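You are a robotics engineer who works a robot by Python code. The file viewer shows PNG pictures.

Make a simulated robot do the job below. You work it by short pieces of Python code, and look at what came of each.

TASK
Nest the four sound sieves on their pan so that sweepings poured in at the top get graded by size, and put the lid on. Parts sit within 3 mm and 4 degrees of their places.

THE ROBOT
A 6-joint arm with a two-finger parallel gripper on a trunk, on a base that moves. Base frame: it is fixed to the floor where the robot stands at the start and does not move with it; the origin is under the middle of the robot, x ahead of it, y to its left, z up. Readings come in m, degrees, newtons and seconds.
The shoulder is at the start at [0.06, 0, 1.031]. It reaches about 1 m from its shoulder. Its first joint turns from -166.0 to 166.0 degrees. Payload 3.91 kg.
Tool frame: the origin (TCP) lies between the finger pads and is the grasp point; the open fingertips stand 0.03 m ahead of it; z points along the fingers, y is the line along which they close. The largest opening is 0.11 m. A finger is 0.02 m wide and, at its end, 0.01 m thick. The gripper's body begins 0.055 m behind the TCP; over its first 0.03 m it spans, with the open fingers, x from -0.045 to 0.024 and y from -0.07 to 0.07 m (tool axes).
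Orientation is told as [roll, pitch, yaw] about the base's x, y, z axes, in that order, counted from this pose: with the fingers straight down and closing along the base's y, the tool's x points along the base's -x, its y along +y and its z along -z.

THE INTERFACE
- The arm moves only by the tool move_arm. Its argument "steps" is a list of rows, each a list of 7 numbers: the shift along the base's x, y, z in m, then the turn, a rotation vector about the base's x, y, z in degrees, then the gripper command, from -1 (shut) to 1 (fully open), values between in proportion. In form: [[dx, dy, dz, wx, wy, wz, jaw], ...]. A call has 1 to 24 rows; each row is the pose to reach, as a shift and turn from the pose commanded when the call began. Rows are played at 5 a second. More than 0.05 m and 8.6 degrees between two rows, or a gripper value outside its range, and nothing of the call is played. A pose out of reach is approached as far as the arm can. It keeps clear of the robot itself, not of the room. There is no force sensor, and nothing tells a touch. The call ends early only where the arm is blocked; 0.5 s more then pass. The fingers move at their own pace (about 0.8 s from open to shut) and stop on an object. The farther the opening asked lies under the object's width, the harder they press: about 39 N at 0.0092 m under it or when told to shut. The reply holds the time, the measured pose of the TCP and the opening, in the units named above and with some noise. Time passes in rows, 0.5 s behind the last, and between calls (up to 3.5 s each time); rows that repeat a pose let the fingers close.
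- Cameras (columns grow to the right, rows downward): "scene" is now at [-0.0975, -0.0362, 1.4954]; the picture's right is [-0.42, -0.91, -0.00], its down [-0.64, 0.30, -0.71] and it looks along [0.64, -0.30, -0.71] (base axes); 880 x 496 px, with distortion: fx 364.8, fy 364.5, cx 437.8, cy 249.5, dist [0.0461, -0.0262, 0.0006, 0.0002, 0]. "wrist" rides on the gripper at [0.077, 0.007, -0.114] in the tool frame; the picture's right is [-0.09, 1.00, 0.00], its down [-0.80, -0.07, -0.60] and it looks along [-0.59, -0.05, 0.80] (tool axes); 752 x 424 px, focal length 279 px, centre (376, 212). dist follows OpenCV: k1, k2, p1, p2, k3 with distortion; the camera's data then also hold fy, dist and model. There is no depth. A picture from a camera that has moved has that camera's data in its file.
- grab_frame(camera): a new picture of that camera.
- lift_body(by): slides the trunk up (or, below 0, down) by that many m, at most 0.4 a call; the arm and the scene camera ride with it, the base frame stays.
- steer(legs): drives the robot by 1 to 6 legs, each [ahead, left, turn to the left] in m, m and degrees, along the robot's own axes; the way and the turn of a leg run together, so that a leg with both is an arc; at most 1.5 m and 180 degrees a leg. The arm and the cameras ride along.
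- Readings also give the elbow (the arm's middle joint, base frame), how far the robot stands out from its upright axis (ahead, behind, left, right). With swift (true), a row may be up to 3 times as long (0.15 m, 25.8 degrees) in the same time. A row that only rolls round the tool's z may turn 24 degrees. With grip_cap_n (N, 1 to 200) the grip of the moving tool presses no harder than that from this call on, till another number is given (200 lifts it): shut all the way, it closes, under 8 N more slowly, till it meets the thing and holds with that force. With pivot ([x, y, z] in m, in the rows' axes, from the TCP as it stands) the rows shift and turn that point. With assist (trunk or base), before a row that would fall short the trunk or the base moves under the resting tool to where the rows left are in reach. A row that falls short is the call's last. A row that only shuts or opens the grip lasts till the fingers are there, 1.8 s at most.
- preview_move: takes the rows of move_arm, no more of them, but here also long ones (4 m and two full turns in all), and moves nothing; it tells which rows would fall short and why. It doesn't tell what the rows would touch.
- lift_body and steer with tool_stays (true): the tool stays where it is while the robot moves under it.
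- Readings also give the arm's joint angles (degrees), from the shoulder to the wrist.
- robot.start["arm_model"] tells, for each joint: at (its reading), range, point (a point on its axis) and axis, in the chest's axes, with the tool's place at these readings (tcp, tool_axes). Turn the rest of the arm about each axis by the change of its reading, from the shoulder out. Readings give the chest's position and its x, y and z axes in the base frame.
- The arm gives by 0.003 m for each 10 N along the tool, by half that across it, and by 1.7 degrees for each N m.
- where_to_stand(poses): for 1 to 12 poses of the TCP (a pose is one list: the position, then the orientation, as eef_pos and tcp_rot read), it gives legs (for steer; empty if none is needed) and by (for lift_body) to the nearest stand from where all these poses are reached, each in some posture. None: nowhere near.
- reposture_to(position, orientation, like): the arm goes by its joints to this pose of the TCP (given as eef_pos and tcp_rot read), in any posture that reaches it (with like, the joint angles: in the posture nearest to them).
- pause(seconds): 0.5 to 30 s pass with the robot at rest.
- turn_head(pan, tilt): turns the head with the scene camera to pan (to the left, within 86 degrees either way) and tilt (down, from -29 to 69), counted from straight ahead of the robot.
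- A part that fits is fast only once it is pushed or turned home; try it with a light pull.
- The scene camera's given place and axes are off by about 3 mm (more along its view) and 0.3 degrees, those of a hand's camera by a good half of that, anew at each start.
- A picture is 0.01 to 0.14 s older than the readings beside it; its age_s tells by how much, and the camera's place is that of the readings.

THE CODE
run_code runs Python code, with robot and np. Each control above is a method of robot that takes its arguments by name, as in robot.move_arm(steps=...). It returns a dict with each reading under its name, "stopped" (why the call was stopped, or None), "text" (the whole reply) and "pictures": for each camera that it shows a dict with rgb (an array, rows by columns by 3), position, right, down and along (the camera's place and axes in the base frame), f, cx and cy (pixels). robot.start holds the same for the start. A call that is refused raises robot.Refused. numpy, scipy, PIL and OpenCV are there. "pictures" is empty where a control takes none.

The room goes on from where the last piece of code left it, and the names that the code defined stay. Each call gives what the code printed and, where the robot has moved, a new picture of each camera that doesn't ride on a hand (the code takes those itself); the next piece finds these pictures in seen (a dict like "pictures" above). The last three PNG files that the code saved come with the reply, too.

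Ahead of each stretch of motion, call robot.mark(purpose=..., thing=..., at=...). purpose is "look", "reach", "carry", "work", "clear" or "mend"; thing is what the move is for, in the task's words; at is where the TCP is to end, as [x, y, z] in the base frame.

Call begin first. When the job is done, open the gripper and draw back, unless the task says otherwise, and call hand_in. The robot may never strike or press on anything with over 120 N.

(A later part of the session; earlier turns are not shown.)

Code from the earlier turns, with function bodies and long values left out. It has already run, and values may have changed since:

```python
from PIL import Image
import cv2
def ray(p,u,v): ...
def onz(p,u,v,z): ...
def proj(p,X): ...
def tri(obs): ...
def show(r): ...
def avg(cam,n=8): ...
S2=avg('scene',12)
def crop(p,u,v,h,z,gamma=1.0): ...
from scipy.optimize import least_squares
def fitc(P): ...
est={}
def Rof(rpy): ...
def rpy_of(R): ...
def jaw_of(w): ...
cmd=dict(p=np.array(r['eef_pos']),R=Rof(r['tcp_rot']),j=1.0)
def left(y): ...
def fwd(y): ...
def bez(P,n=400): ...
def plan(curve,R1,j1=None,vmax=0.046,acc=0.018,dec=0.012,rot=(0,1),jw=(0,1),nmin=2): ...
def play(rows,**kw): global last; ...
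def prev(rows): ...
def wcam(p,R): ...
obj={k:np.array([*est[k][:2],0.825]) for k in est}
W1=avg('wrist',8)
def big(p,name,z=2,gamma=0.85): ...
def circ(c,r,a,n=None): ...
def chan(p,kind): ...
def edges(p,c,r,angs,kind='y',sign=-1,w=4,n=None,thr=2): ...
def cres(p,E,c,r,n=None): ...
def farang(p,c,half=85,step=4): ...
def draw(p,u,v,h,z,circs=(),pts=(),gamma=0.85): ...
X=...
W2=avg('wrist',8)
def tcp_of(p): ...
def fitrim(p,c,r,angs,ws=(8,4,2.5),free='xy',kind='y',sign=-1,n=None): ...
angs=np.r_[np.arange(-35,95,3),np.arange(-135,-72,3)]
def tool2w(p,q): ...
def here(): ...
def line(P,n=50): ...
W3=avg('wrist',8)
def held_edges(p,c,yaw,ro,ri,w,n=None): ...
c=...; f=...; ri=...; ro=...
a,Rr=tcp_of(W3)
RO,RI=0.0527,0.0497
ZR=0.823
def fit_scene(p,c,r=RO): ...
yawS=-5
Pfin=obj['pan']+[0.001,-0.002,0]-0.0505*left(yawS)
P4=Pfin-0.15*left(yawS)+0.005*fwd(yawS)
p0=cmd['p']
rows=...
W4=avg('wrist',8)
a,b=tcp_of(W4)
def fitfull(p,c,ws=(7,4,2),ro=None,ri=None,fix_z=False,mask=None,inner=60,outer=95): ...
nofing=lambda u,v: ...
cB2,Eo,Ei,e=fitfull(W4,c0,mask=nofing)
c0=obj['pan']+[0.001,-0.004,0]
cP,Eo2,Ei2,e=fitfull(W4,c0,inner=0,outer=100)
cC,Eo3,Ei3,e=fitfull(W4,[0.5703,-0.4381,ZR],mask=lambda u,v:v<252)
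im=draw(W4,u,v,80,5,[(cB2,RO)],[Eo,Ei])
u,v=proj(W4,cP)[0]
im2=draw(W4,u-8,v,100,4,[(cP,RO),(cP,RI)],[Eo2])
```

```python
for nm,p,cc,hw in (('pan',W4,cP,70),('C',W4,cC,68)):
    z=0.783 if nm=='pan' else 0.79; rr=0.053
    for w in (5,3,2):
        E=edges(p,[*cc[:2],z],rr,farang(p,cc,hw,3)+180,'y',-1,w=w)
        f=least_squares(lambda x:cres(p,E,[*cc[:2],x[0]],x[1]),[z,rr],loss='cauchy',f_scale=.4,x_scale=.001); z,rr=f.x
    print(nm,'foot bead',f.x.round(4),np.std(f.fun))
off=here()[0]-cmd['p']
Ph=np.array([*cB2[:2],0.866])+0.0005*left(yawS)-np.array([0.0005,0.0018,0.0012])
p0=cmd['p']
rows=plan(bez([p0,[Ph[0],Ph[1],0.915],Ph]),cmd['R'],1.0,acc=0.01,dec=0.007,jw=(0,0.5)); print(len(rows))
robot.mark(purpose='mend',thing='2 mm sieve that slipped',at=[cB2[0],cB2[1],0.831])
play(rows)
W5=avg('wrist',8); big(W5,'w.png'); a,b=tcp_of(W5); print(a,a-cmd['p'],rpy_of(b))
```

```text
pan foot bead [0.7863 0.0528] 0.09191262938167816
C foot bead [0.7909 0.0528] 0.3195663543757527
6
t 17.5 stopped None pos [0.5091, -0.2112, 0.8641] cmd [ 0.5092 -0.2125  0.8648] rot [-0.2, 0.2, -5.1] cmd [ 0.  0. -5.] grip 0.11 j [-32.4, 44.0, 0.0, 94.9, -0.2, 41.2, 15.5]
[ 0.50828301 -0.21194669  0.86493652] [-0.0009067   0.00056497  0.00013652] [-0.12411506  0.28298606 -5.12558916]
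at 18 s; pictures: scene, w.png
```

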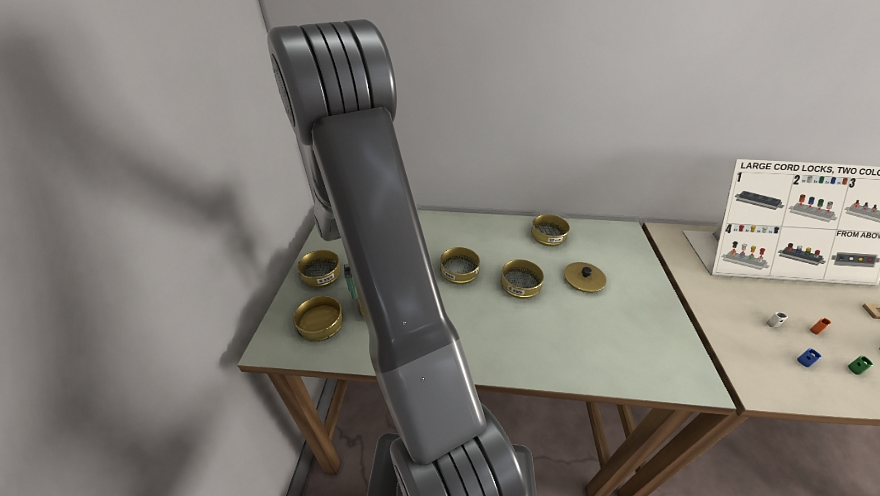

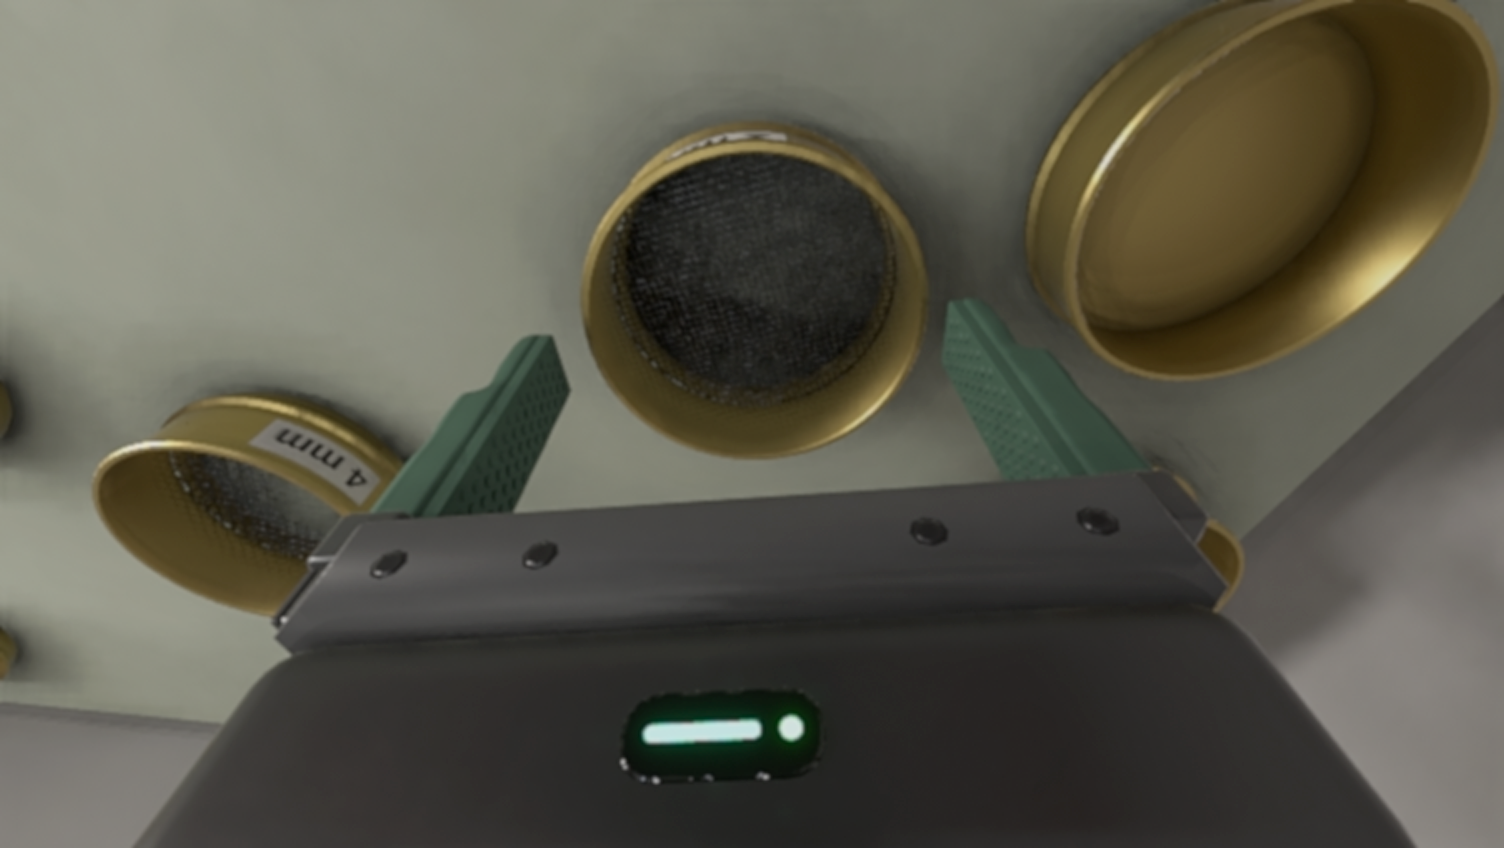

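```python
def intool(p,X):
    a,R=tcp_of(p); return (np.array(X)-a)@R
ct=wcam(np.zeros(3),np.eye(3))
for u,v in ((553,336),(570,388),(948,301),(941,359)):
    print(onz(ct,u/2-0.25,v/2-0.25,0.03).round(4))
c5,Eo,Ei,e=fitfull(W5,cB2,ws=(4,3,2),outer=110); print('B',c5.round(4),e,intool(W5,c5).round(4))
cP5,Eo2,Ei2,e=fitfull(W5,cP,inner=0,outer=100); print('pan',cP5.round(4),e)
cC5,_,_,e=fitfull(W5,cC,mask=lambda u,v:u<150 and v<300); print('C',cC5.round(4),e)
u,v=proj(W5,c5)[0]
tips=[[x,y,0.03] for x in(0.01,-0.01) for y in(-0.055,0.055)]
Image.fromarray(draw(W5,u,v+10,120,5,[(c5,RO)],[Eo,Ei,proj(ct,tips)])).save('a.png')
```

```text
[ 0.0073 -0.0565  0.03  ]
[-0.0105 -0.0566  0.03  ]
[0.0084 0.0552 0.03  ]
[-0.01    0.0554  0.03  ]
B [ 0.5092 -0.2115  0.8225] 0.20344913358780292 [-0.0011  0.0007  0.0425]
pan [ 0.5048 -0.0637  0.8168] 0.09770523979445932
C [ 0.5703 -0.4381  0.8208] 0.10373679242643603
at 18 s; pictures: a.png
```

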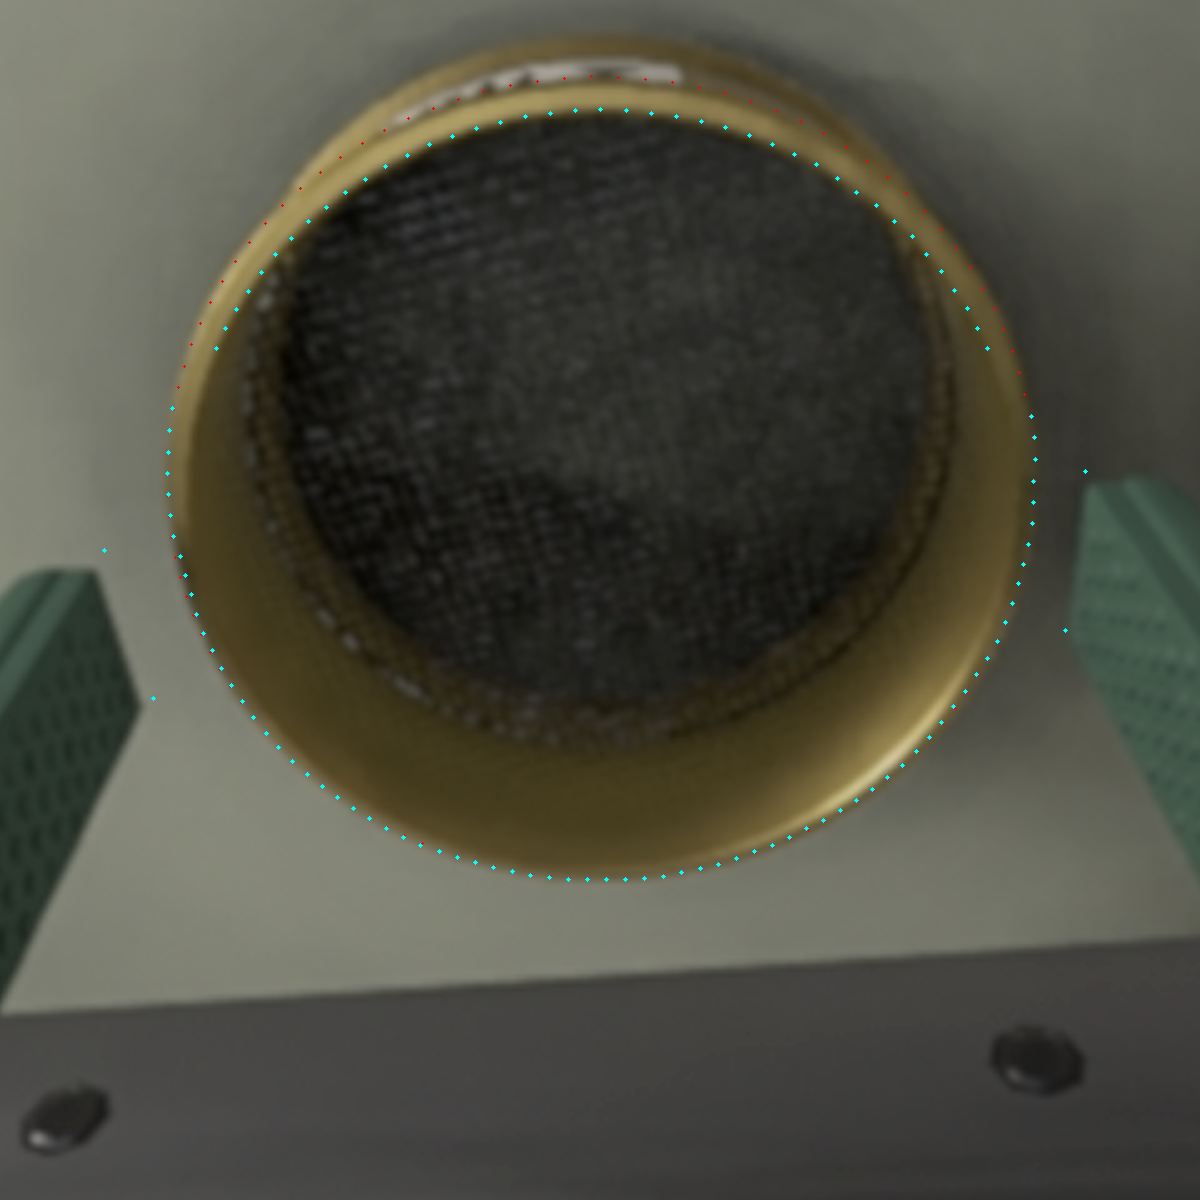

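```python
FC=np.array([-0.0005,-0.0006])   # middle of the fingers in the camera-derived tool frame
def grasp_from(p,c,zt=0.005):
    a,R=tcp_of(p); d=np.array(c)-(a+R@[*FC,0]); d[2]=c[2]+zt-a[2]
    return d
d=grasp_from(W5,c5); print(d)
Pc=cmd['p']+d
rows=plan(bez([cmd['p'],Pc+[0,0,0.034],Pc+[0,0,0.03],Pc]),cmd['R'],1.0,acc=0.006,dec=0.006,vmax=0.011)
rows+=[rows[-1][:6]+[-1]]; print(np.round(rows,4))
play(rows)
W6=avg('wrist',8); big(W6,'w.png'); a,b=tcp_of(W6); print(a,a-cmd['p'],rpy_of(b))
```

```text
[ 0.0004687   0.00113496 -0.03746634]
[[ 3.00e-04  8.00e-04 -4.90e-03  0.00e+00  0.00e+00  0.00e+00  1.00e+00]
 [ 4.00e-04  1.10e-03 -1.41e-02  0.00e+00  0.00e+00  0.00e+00  1.00e+00]
 [ 5.00e-04  1.10e-03 -2.33e-02  0.00e+00  0.00e+00  0.00e+00  1.00e+00]
 [ 5.00e-04  1.10e-03 -3.25e-02  0.00e+00  0.00e+00  0.00e+00  1.00e+00]
 [ 5.00e-04  1.10e-03 -3.75e-02  0.00e+00  0.00e+00  0.00e+00  1.00e+00]
 [ 5.00e-04  1.10e-03 -3.75e-02  0.00e+00  0.00e+00  0.00e+00 -1.00e+00]]
t 20.0 stopped None pos [0.5095, -0.2111, 0.8286] cmd [ 0.5097 -0.2114  0.8273] rot [0.0, 0.2, -5.1] cmd [ 0.  0. -5.] grip 0.1041 j [-32.4, 48.5, 0.0, 95.0, 0.1, 36.6, 15.3]
[ 0.51008807 -0.21174991  0.82906208] [ 0.00042967 -0.00037322  0.00172841] [ 0.01058523  0.32627548 -5.26074497]
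at 20 s; pictures: scene, w.png
```

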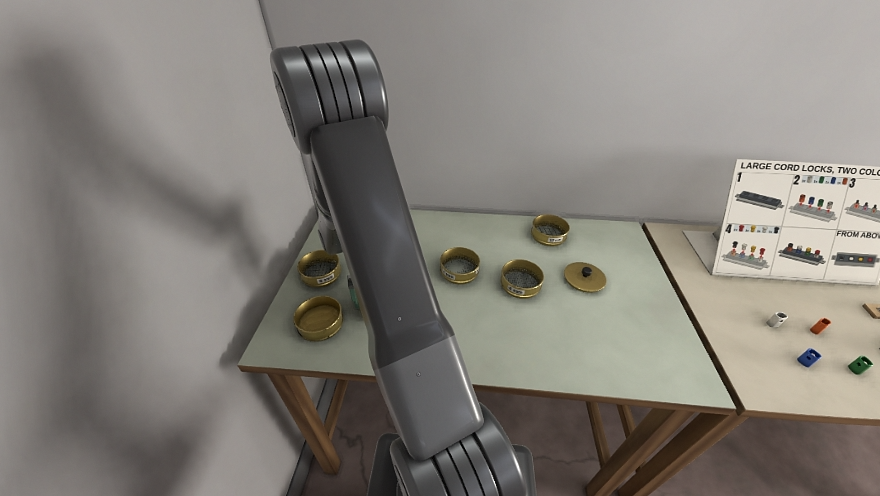

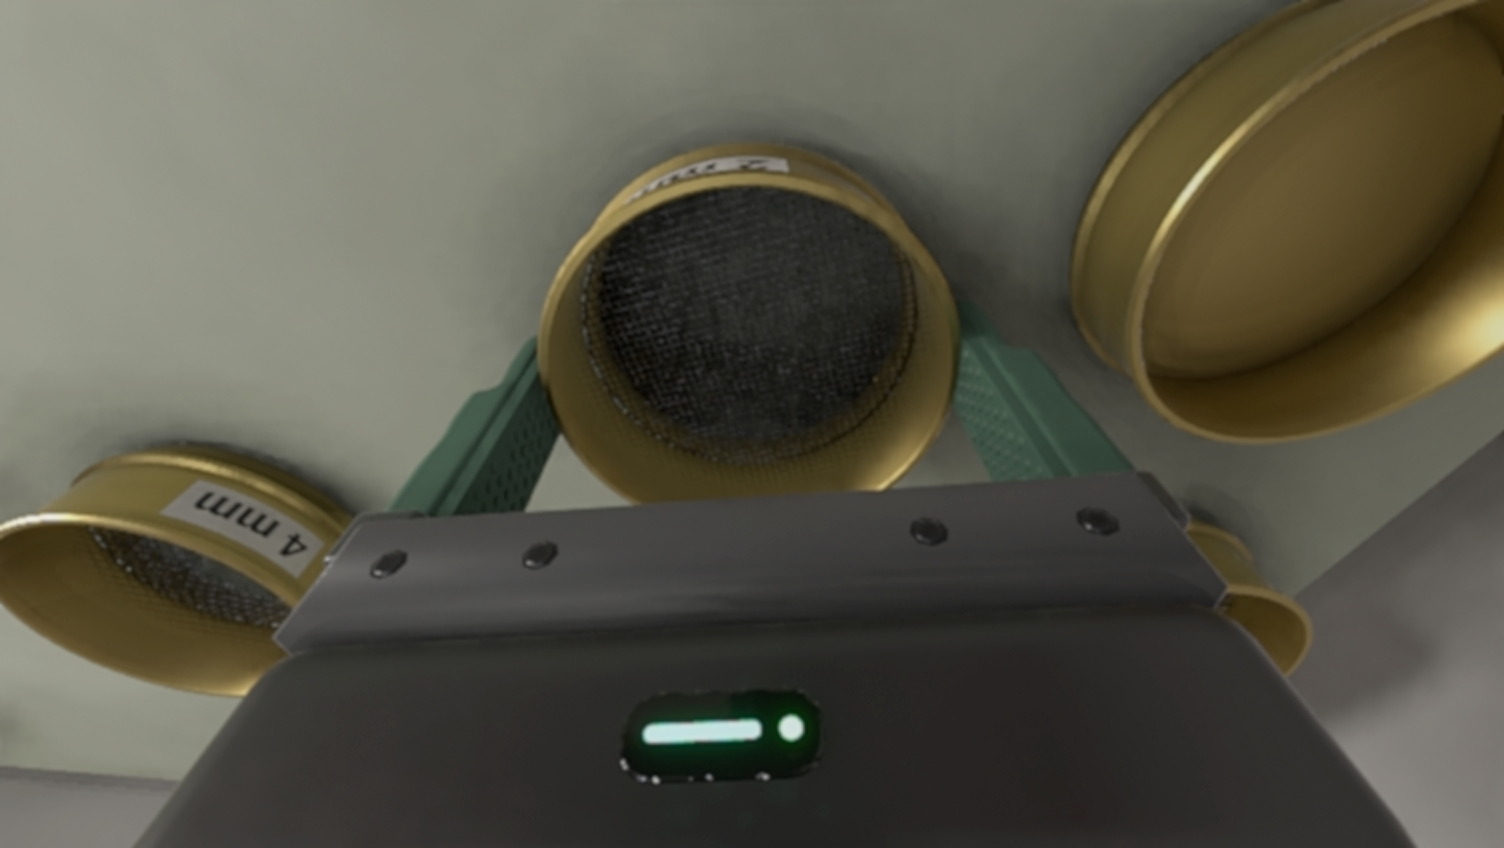

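```python
def bodymask(u,v): return v<262-(u-182)*0.065-5
def fit_held(p,guess=(-0.0005,-0.0005,0.0065),tilt=False):
    a,R=tcp_of(p); c=a+R@np.array(guess); yaw=rpy_of(R)[2]; n=np.array([0,0,1.])
    for w in (4,3,2):
        Eo=edges(p,c,RO,yaw+np.r_[np.arange(50,128,3),np.arange(-128,-50,3)],'y',-1,w=w,n=n,thr=3); Eo=Eo[[bodymask(*e) for e in Eo]]
        Ei=edges(p,c,RI,yaw+np.arange(115,246,3),'r',1,w=w,n=n,thr=3)
        def F(x):
            nn=[x[3],x[4],1]; return np.r_[cres(p,Eo,x[:3],RO,nn),cres(p,Ei,x[:3],RI,nn),x[3:]*(1 if tilt else 1e4)]
        f=least_squares(F,[*c,n[0],n[1]],loss='cauchy',f_scale=.4,x_scale=[.001]*3+[.01]*2); c=f.x[:3]; n=np.array([*f.x[3:],1])
    return c,n,Eo,Ei,np.median(np.abs(f.fun))
for tl in (True,False):
    c6,n6,Eo,Ei,e=fit_held(W6,tilt=tl); print(c6.round(4),np.degrees(n6[:2]).round(1),intool(W6,c6).round(4),e)
cP6,_,_,e=fitfull(W6,cP5,inner=0,outer=100); print('pan',cP6.round(4),e)
cPan=np.array([0.5050,-0.0635,0.8172])
d=cPan-c6; d[2]=0.058
p0=cmd['p']; Ph=p0+d
cv=bez([p0,p0+[0,0,0.07],p0+[0,0,0.085],Ph+[0,-0.02,0.015],Ph])
rows=plan(cv,cmd['R'],acc=0.009,dec=0.008,vmax=0.035); print(np.round(rows,3)[:,:3])
robot.mark(purpose='carry',thing='2 mm sieve onto the pan',at=[cPan[0],cPan[1],0.857])
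play(rows)
W7=avg('wrist',8); big(W7,'w.png'); a,b=tcp_of(W7); print(a,a-cmd['p'],rpy_of(b))
```

```text
[ 0.5102 -0.2122  0.8236] [1.5 0.1] [-0.0002 -0.0005  0.0054] 0.24068153431815825
[ 0.5105 -0.2126  0.8231] [ 0. -0.] [-0.0005 -0.0008  0.006 ] 0.33573898519368844
pan [ 0.5067 -0.0634  0.8164] 0.09916334799552327
[[-0.     0.     0.009]
 [-0.     0.001  0.027]
 [-0.     0.008  0.053]
 [-0.002  0.037  0.07 ]
 [-0.003  0.071  0.073]
 [-0.004  0.103  0.07 ]
 [-0.005  0.127  0.066]
 [-0.005  0.142  0.062]
 [-0.006  0.149  0.058]]
t 22.2 stopped None pos [0.5042, -0.0607, 0.8861] cmd [ 0.5042 -0.0623  0.8853] rot [-0.1, 0.1, -5.3] cmd [ 0.  0. -5.] grip 0.1041 j [-49.8, 43.7, 0.0, 90.1, 0.1, 46.4, 32.8]
[ 0.50316093 -0.05970292  0.88694878] [-0.00099731  0.00261651  0.00161511] [-4.79766746e-03  1.87827122e-01 -5.25862293e+00]
at 22 s; pictures: scene, w.png
```

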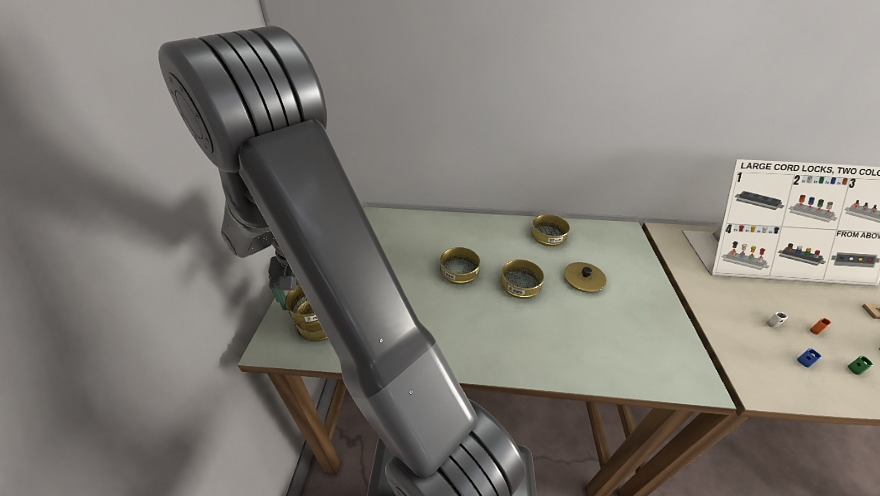

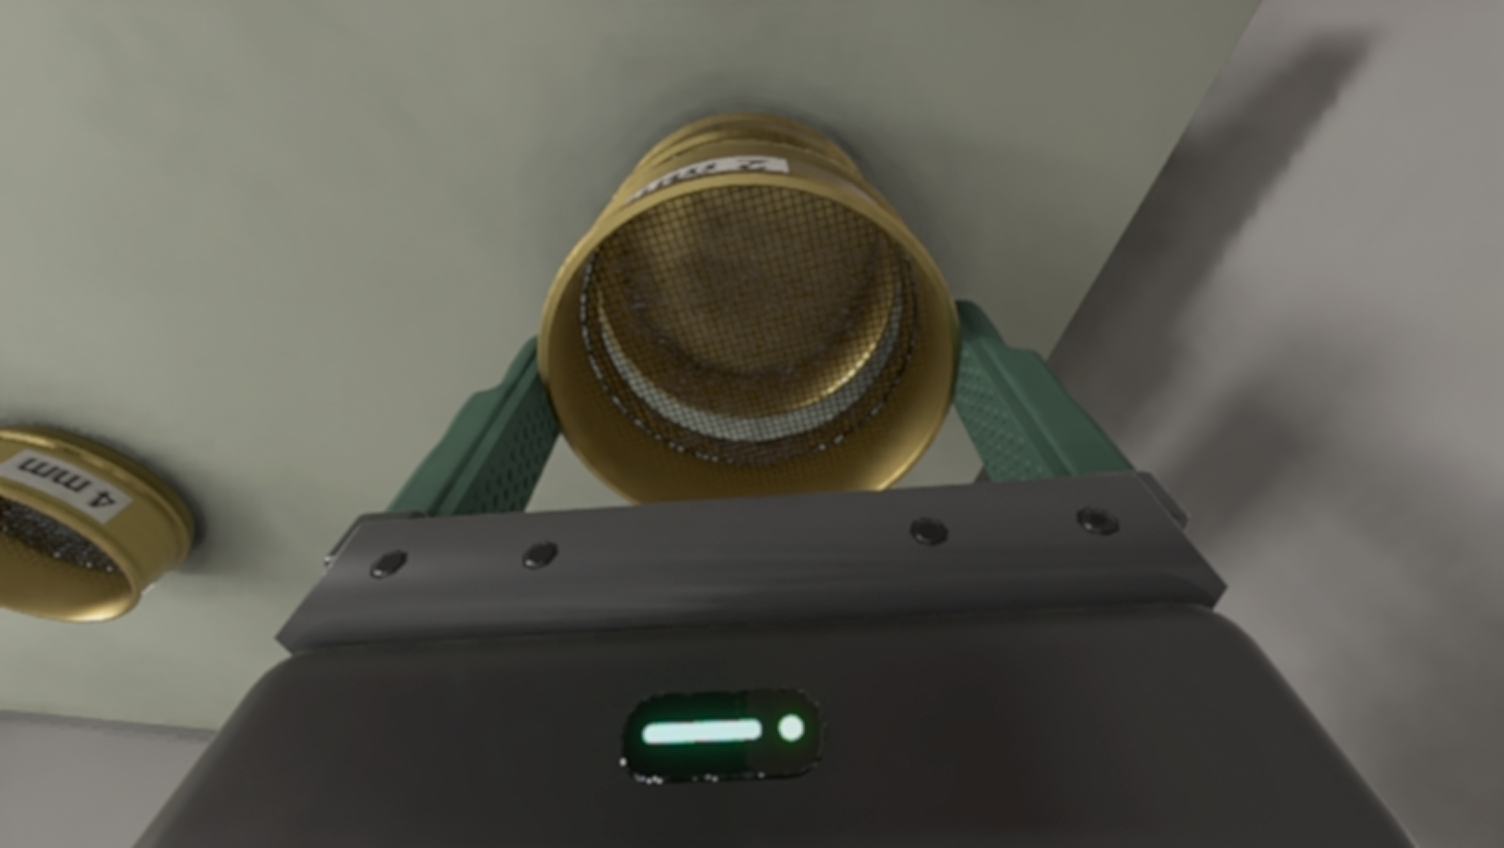

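```python
for tl in (True,False):
    c7,n7,Eo,Ei,e=fit_held(W7,tilt=tl); print(c7.round(4),np.degrees(n7[:2]).round(1),intool(W7,c7).round(4),e)
def blur(p,s):
    q=dict(p); q['rgbf']=cv2.GaussianBlur(p['rgbf'],(0,0),s); return q
def fit_below(p,c,zfoot=0.7863,far=60,near=52):
    c=np.array(c,float); q=blur(p,1.0)
    for w in (5,3,2):
        E1=edges(q,c,RO,farang(p,c,far,3),'y',-1,w=w,thr=1.5) if far else np.zeros((0,2))
        E2=edges(p,[*c[:2],zfoot],0.0528,farang(p,c,near,3)+180,'y',-1,w=w)
        f=least_squares(lambda x:np.r_[cres(p,E1,[*x,c[2]],RO) if far else [],cres(p,E2,[*x,zfoot],0.0528)],c[:2],loss='cauchy',f_scale=.4,x_scale=.001); c[:2]=f.x
    return c,E1,E2,np.median(np.abs(f.fun))
cp,E1,E2,e=fit_below(W7,cPan); print(cp.round(4),e)
print(fit_below(W7,cPan,far=0)[0].round(4))
u,v=proj(W7,c7)[0]
Image.fromarray(draw(W7,u,v-25,120,5.5,[(c7,RO),(c7-[0,0,0.0316],0.0528),(cp,RO)],[E1,E2])).save('a.png')
S7=avg('scene',12); Image.fromarray(draw(S7,310,305,45,10,[(c7+[0,0.0035,0],RO),(cp+[0,0.0035,0],RO)])).save('b.png')
```

```text
[ 0.5033 -0.0602  0.8813] [0.7 0.5] [-0.0002 -0.0004  0.0056] 0.19171483675587253
[ 0.5033 -0.0602  0.8814] [0. 0.] [-0.0002 -0.0005  0.0056] 0.31900119839193264
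[ 0.505  -0.0623  0.8172] 0.19588618155416804
[ 0.505  -0.0621  0.8172]
at 22 s; pictures: a.png, b.png
```

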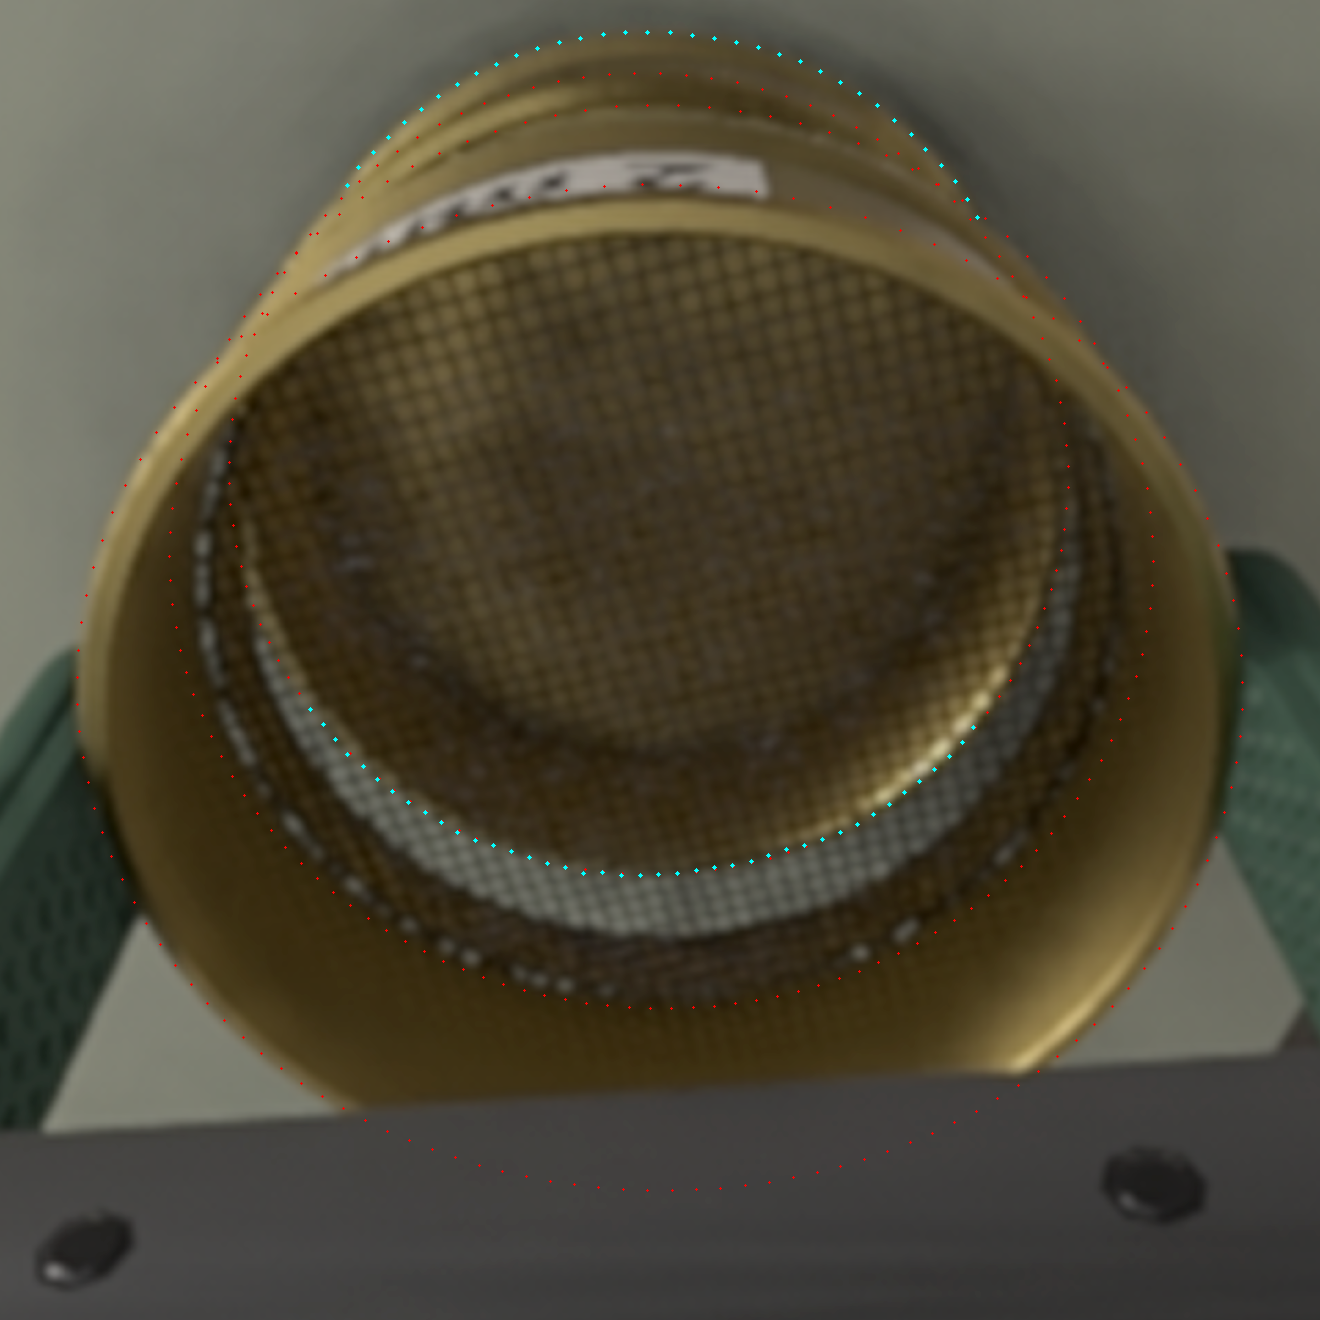

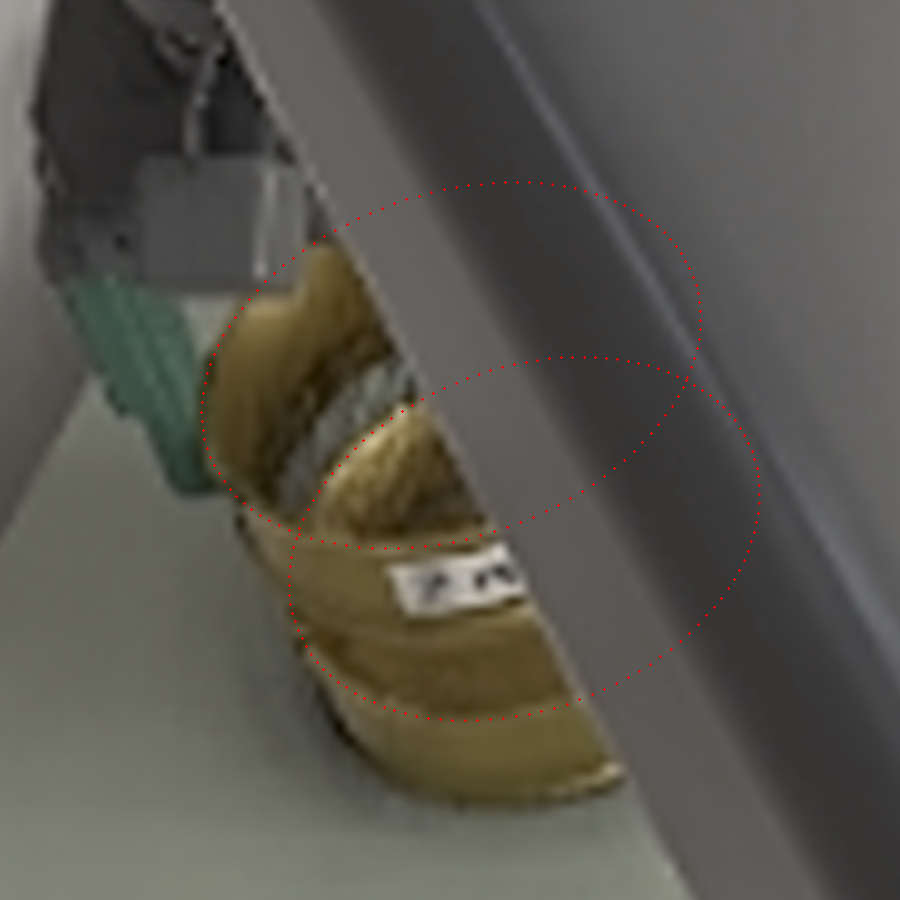

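```python
d=cp-c7; d[2]=-0.022; print(d)
Pc=cmd['p']+d
rows=plan(bez([cmd['p'],Pc+[0,0,0.014],Pc]),cmd['R'],acc=0.007,dec=0.005,vmax=0.011)
play(rows)
W8=avg('wrist',8); a,b=tcp_of(W8); print(a,a-cmd['p'],rpy_of(b))
c8,n8,Eo,Ei,e=fit_held(W8,tilt=True); print(c8.round(4),np.degrees(n8[:2]).round(1),intool(W8,c8).round(4),e)
cp8,E1,E2,e=fit_below(W8,cp,far=0,near=45); print(cp8.round(4),e,(cp8-c8).round(4))
u,v=proj(W8,c8)[0]
Image.fromarray(draw(W8,u,v-25,120,5,[(cp8,RO)],[E2])).save('a.png')
S8=avg('scene',12); Image.fromarray(crop(S8,310,310,35,10,0.8)).save('b.png')
```

```text
[ 0.00173012 -0.0020988  -0.022     ]
t 23.3 stopped None pos [0.5069, -0.063, 0.8641] cmd [ 0.5059 -0.0644  0.8633] rot [-0.1, 0.2, -5.1] cmd [ 0.  0. -5.] grip 0.1041 j [-49.5, 46.2, 0.0, 90.2, 0.1, 43.7, 32.4]
[ 0.50684295 -0.06385971  0.86370248] [0.00095459 0.00055851 0.00036882] [-0.18081546  0.23898303 -5.19598881]
[ 0.507  -0.0643  0.8581] [0.7 0.7] [-0.0002 -0.0004  0.0056] 0.1298463486204685
[ 0.5062 -0.0641  0.8172] 0.09411831361119344 [-0.0008  0.0002 -0.0409]
at 23 s; pictures: scene, a.png, b.png
```

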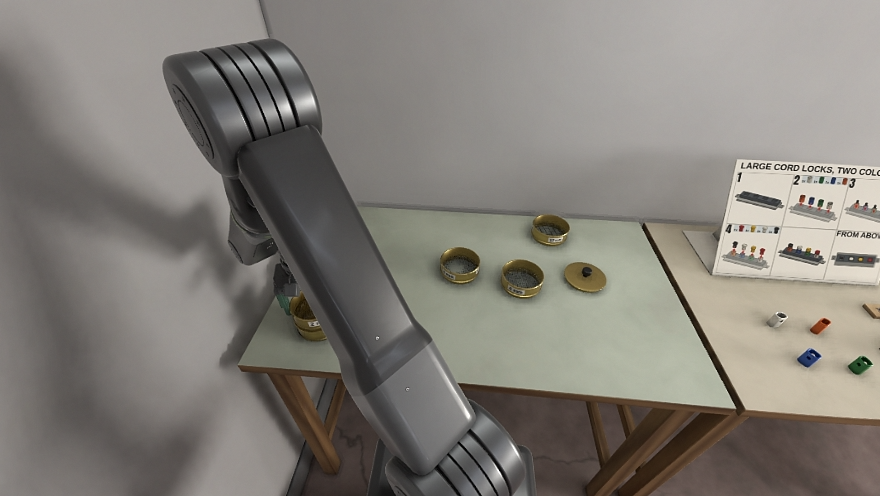

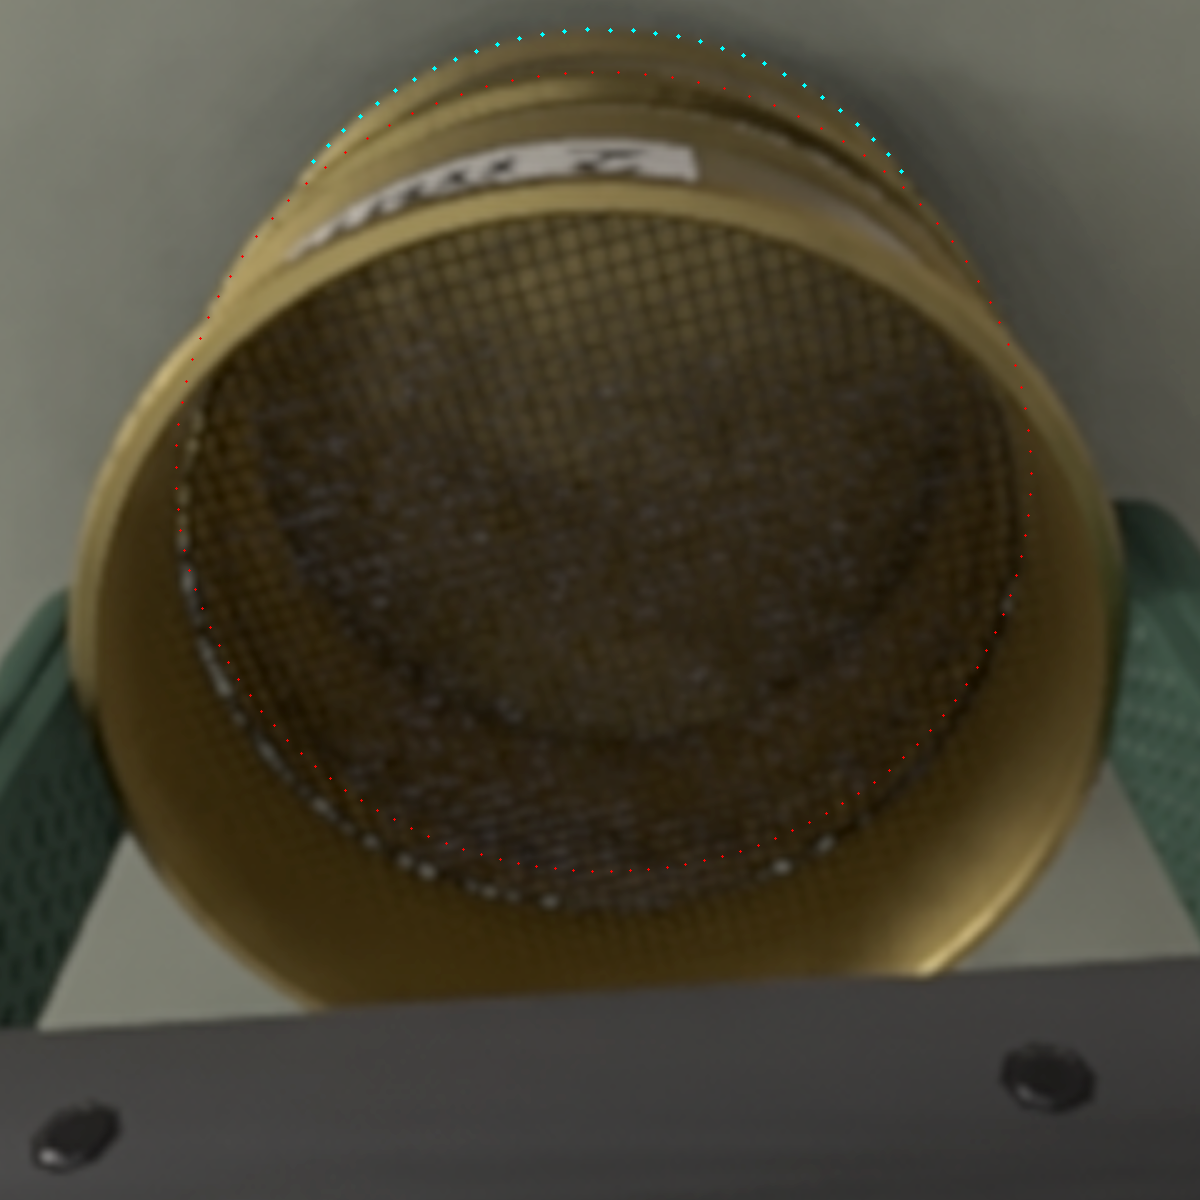

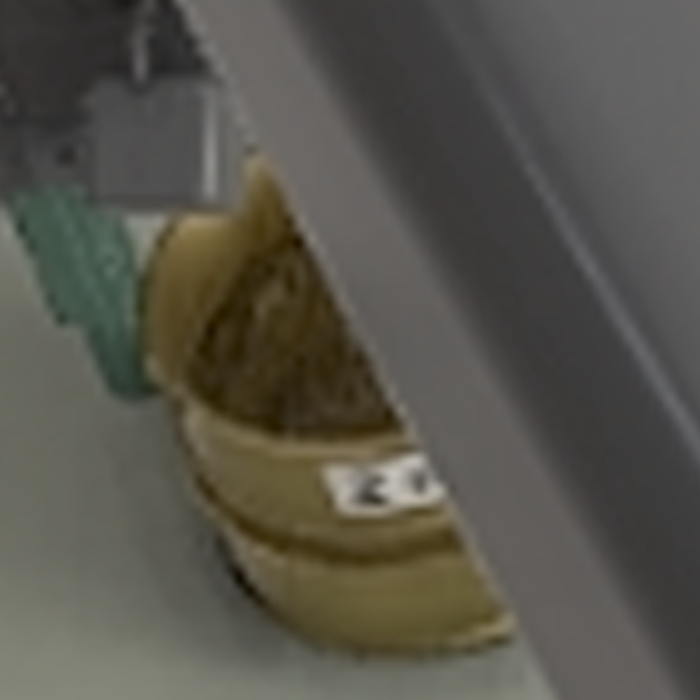

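```python
Pc=cmd['p']+[-0.0006,0.0001,-0.0085]
rows=plan(bez([cmd['p'],Pc+[0,0,0.007],Pc]),cmd['R'],acc=0.003,dec=0.003,vmax=0.0035)
play(rows)
W9=avg('wrist',8); a,b=tcp_of(W9); print(a,a-cmd['p'],rpy_of(b))
c9,n9,Eo,Ei,e=fit_held(W9,tilt=True); print(c9.round(4),np.degrees(n9[:2]).round(1),intool(W9,c9).round(4),e)
cp9,E1,E2,e=fit_below(W9,cp,far=0,near=45); print(cp9.round(4),e,(cp9-c9).round(4))
u,v=proj(W9,c9)[0]
Image.fromarray(draw(W9,u,v-25,120,5)).save('a.png')
S9=avg('scene',12); Image.fromarray(crop(S9,310,310,35,10,0.8)).save('b.png')
```

```text
t 24.3 stopped None pos [0.5056, -0.0638, 0.8555] cmd [ 0.5053 -0.0643  0.8548] rot [0.0, 0.2, -5.1] cmd [ 0.  0. -5.] grip 0.1041 j [-49.4, 47.2, 0.0, 90.4, 0.2, 42.5, 32.3]
[ 0.50561543 -0.06272435  0.85553083] [0.00032707 0.00159387 0.00069717] [ 0.02427114  0.27346813 -5.1787111 ]
[ 0.5057 -0.0632  0.8499] [0.8 0.5] [-0.0002 -0.0004  0.0056] 0.1543798015747843
[ 0.5059 -0.063   0.8172] 0.10703534504685035 [ 0.0002  0.0002 -0.0327]
at 24 s; pictures: scene, a.png, b.png
```

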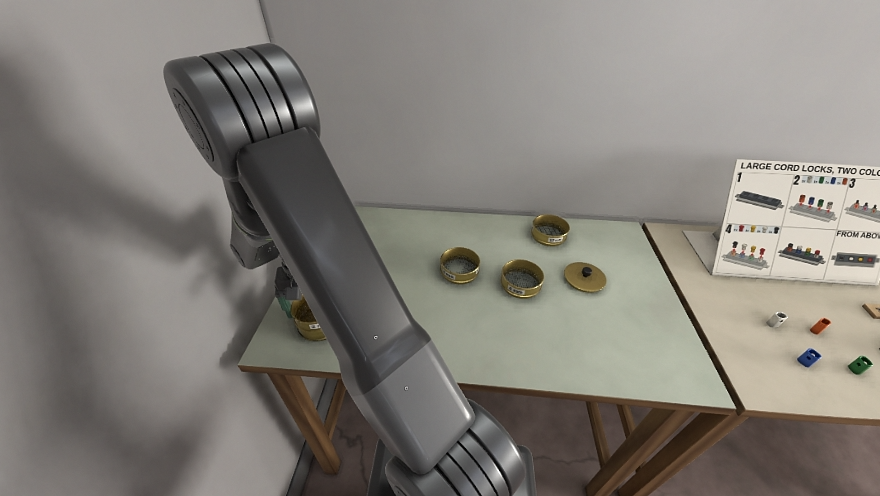

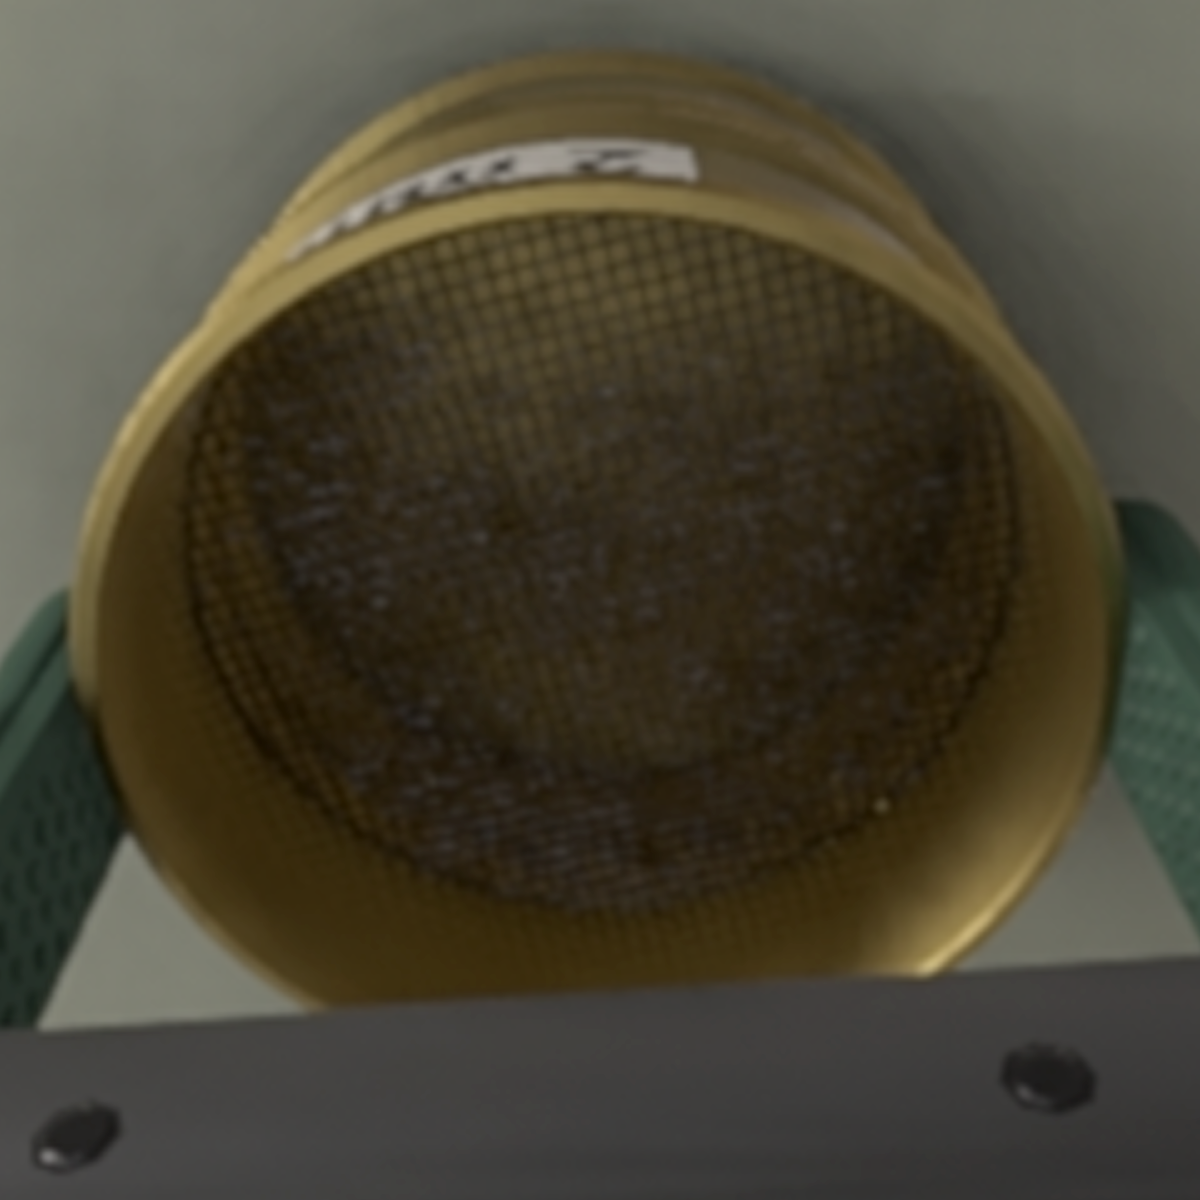

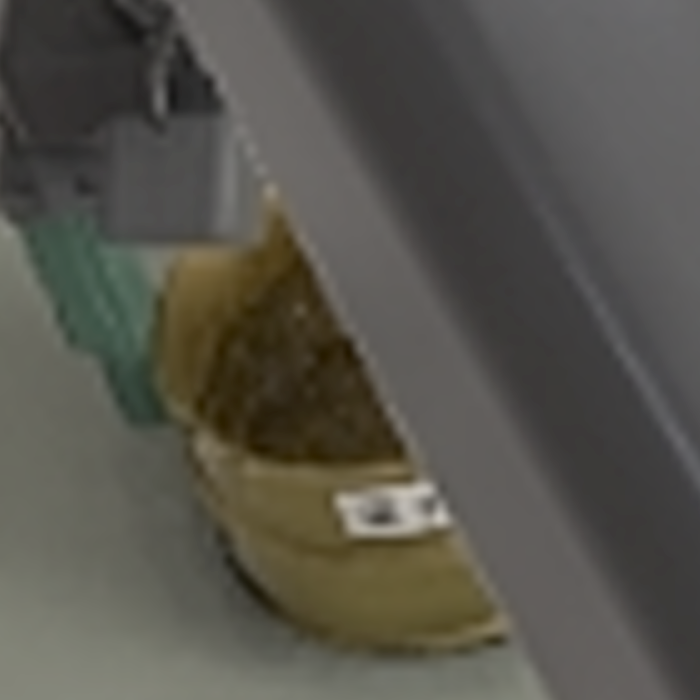

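```python
robot.mark(purpose='clear',thing='2 mm sieve',at=[0.5056,-0.063,0.90])
play([[0,0,0,0,0,0,1]])
W10=avg('wrist',8); a,b=tcp_of(W10); print(a,a-cmd['p'],rpy_of(b))
c10,n10,Eo,Ei,e=fit_held(W10,tilt=True); print(c10.round(4),np.degrees(n10[:2]).round(1),intool(W10,c10).round(4),e)
cp10,E1,E2,e=fit_below(W10,cp,far=0,near=45); print(cp10.round(4),e,(cp10-c10).round(4))
big(W10,'w.png')
```

```text
t 25.1 stopped None pos [0.5054, -0.0641, 0.8558] cmd [ 0.5053 -0.0643  0.8548] rot [-0.1, 0.2, -5.1] cmd [ 0.  0. -5.] grip 0.11 j [-49.4, 47.2, 0.0, 90.4, 0.1, 42.6, 32.4]
[ 0.50529927 -0.06299122  0.8557745 ] [1.09097595e-05 1.32700511e-03 9.40834226e-04] [-0.0522485   0.32274869 -5.19703568]
[ 0.5056 -0.0634  0.8498] [0.9 0.2] [-0.0004 -0.0004  0.006 ] 0.19488471038714414
[ 0.5059 -0.0629  0.8172] 0.12189092949044582 [ 0.0003  0.0005 -0.0326]
at 25 s; pictures: scene, w.png
```

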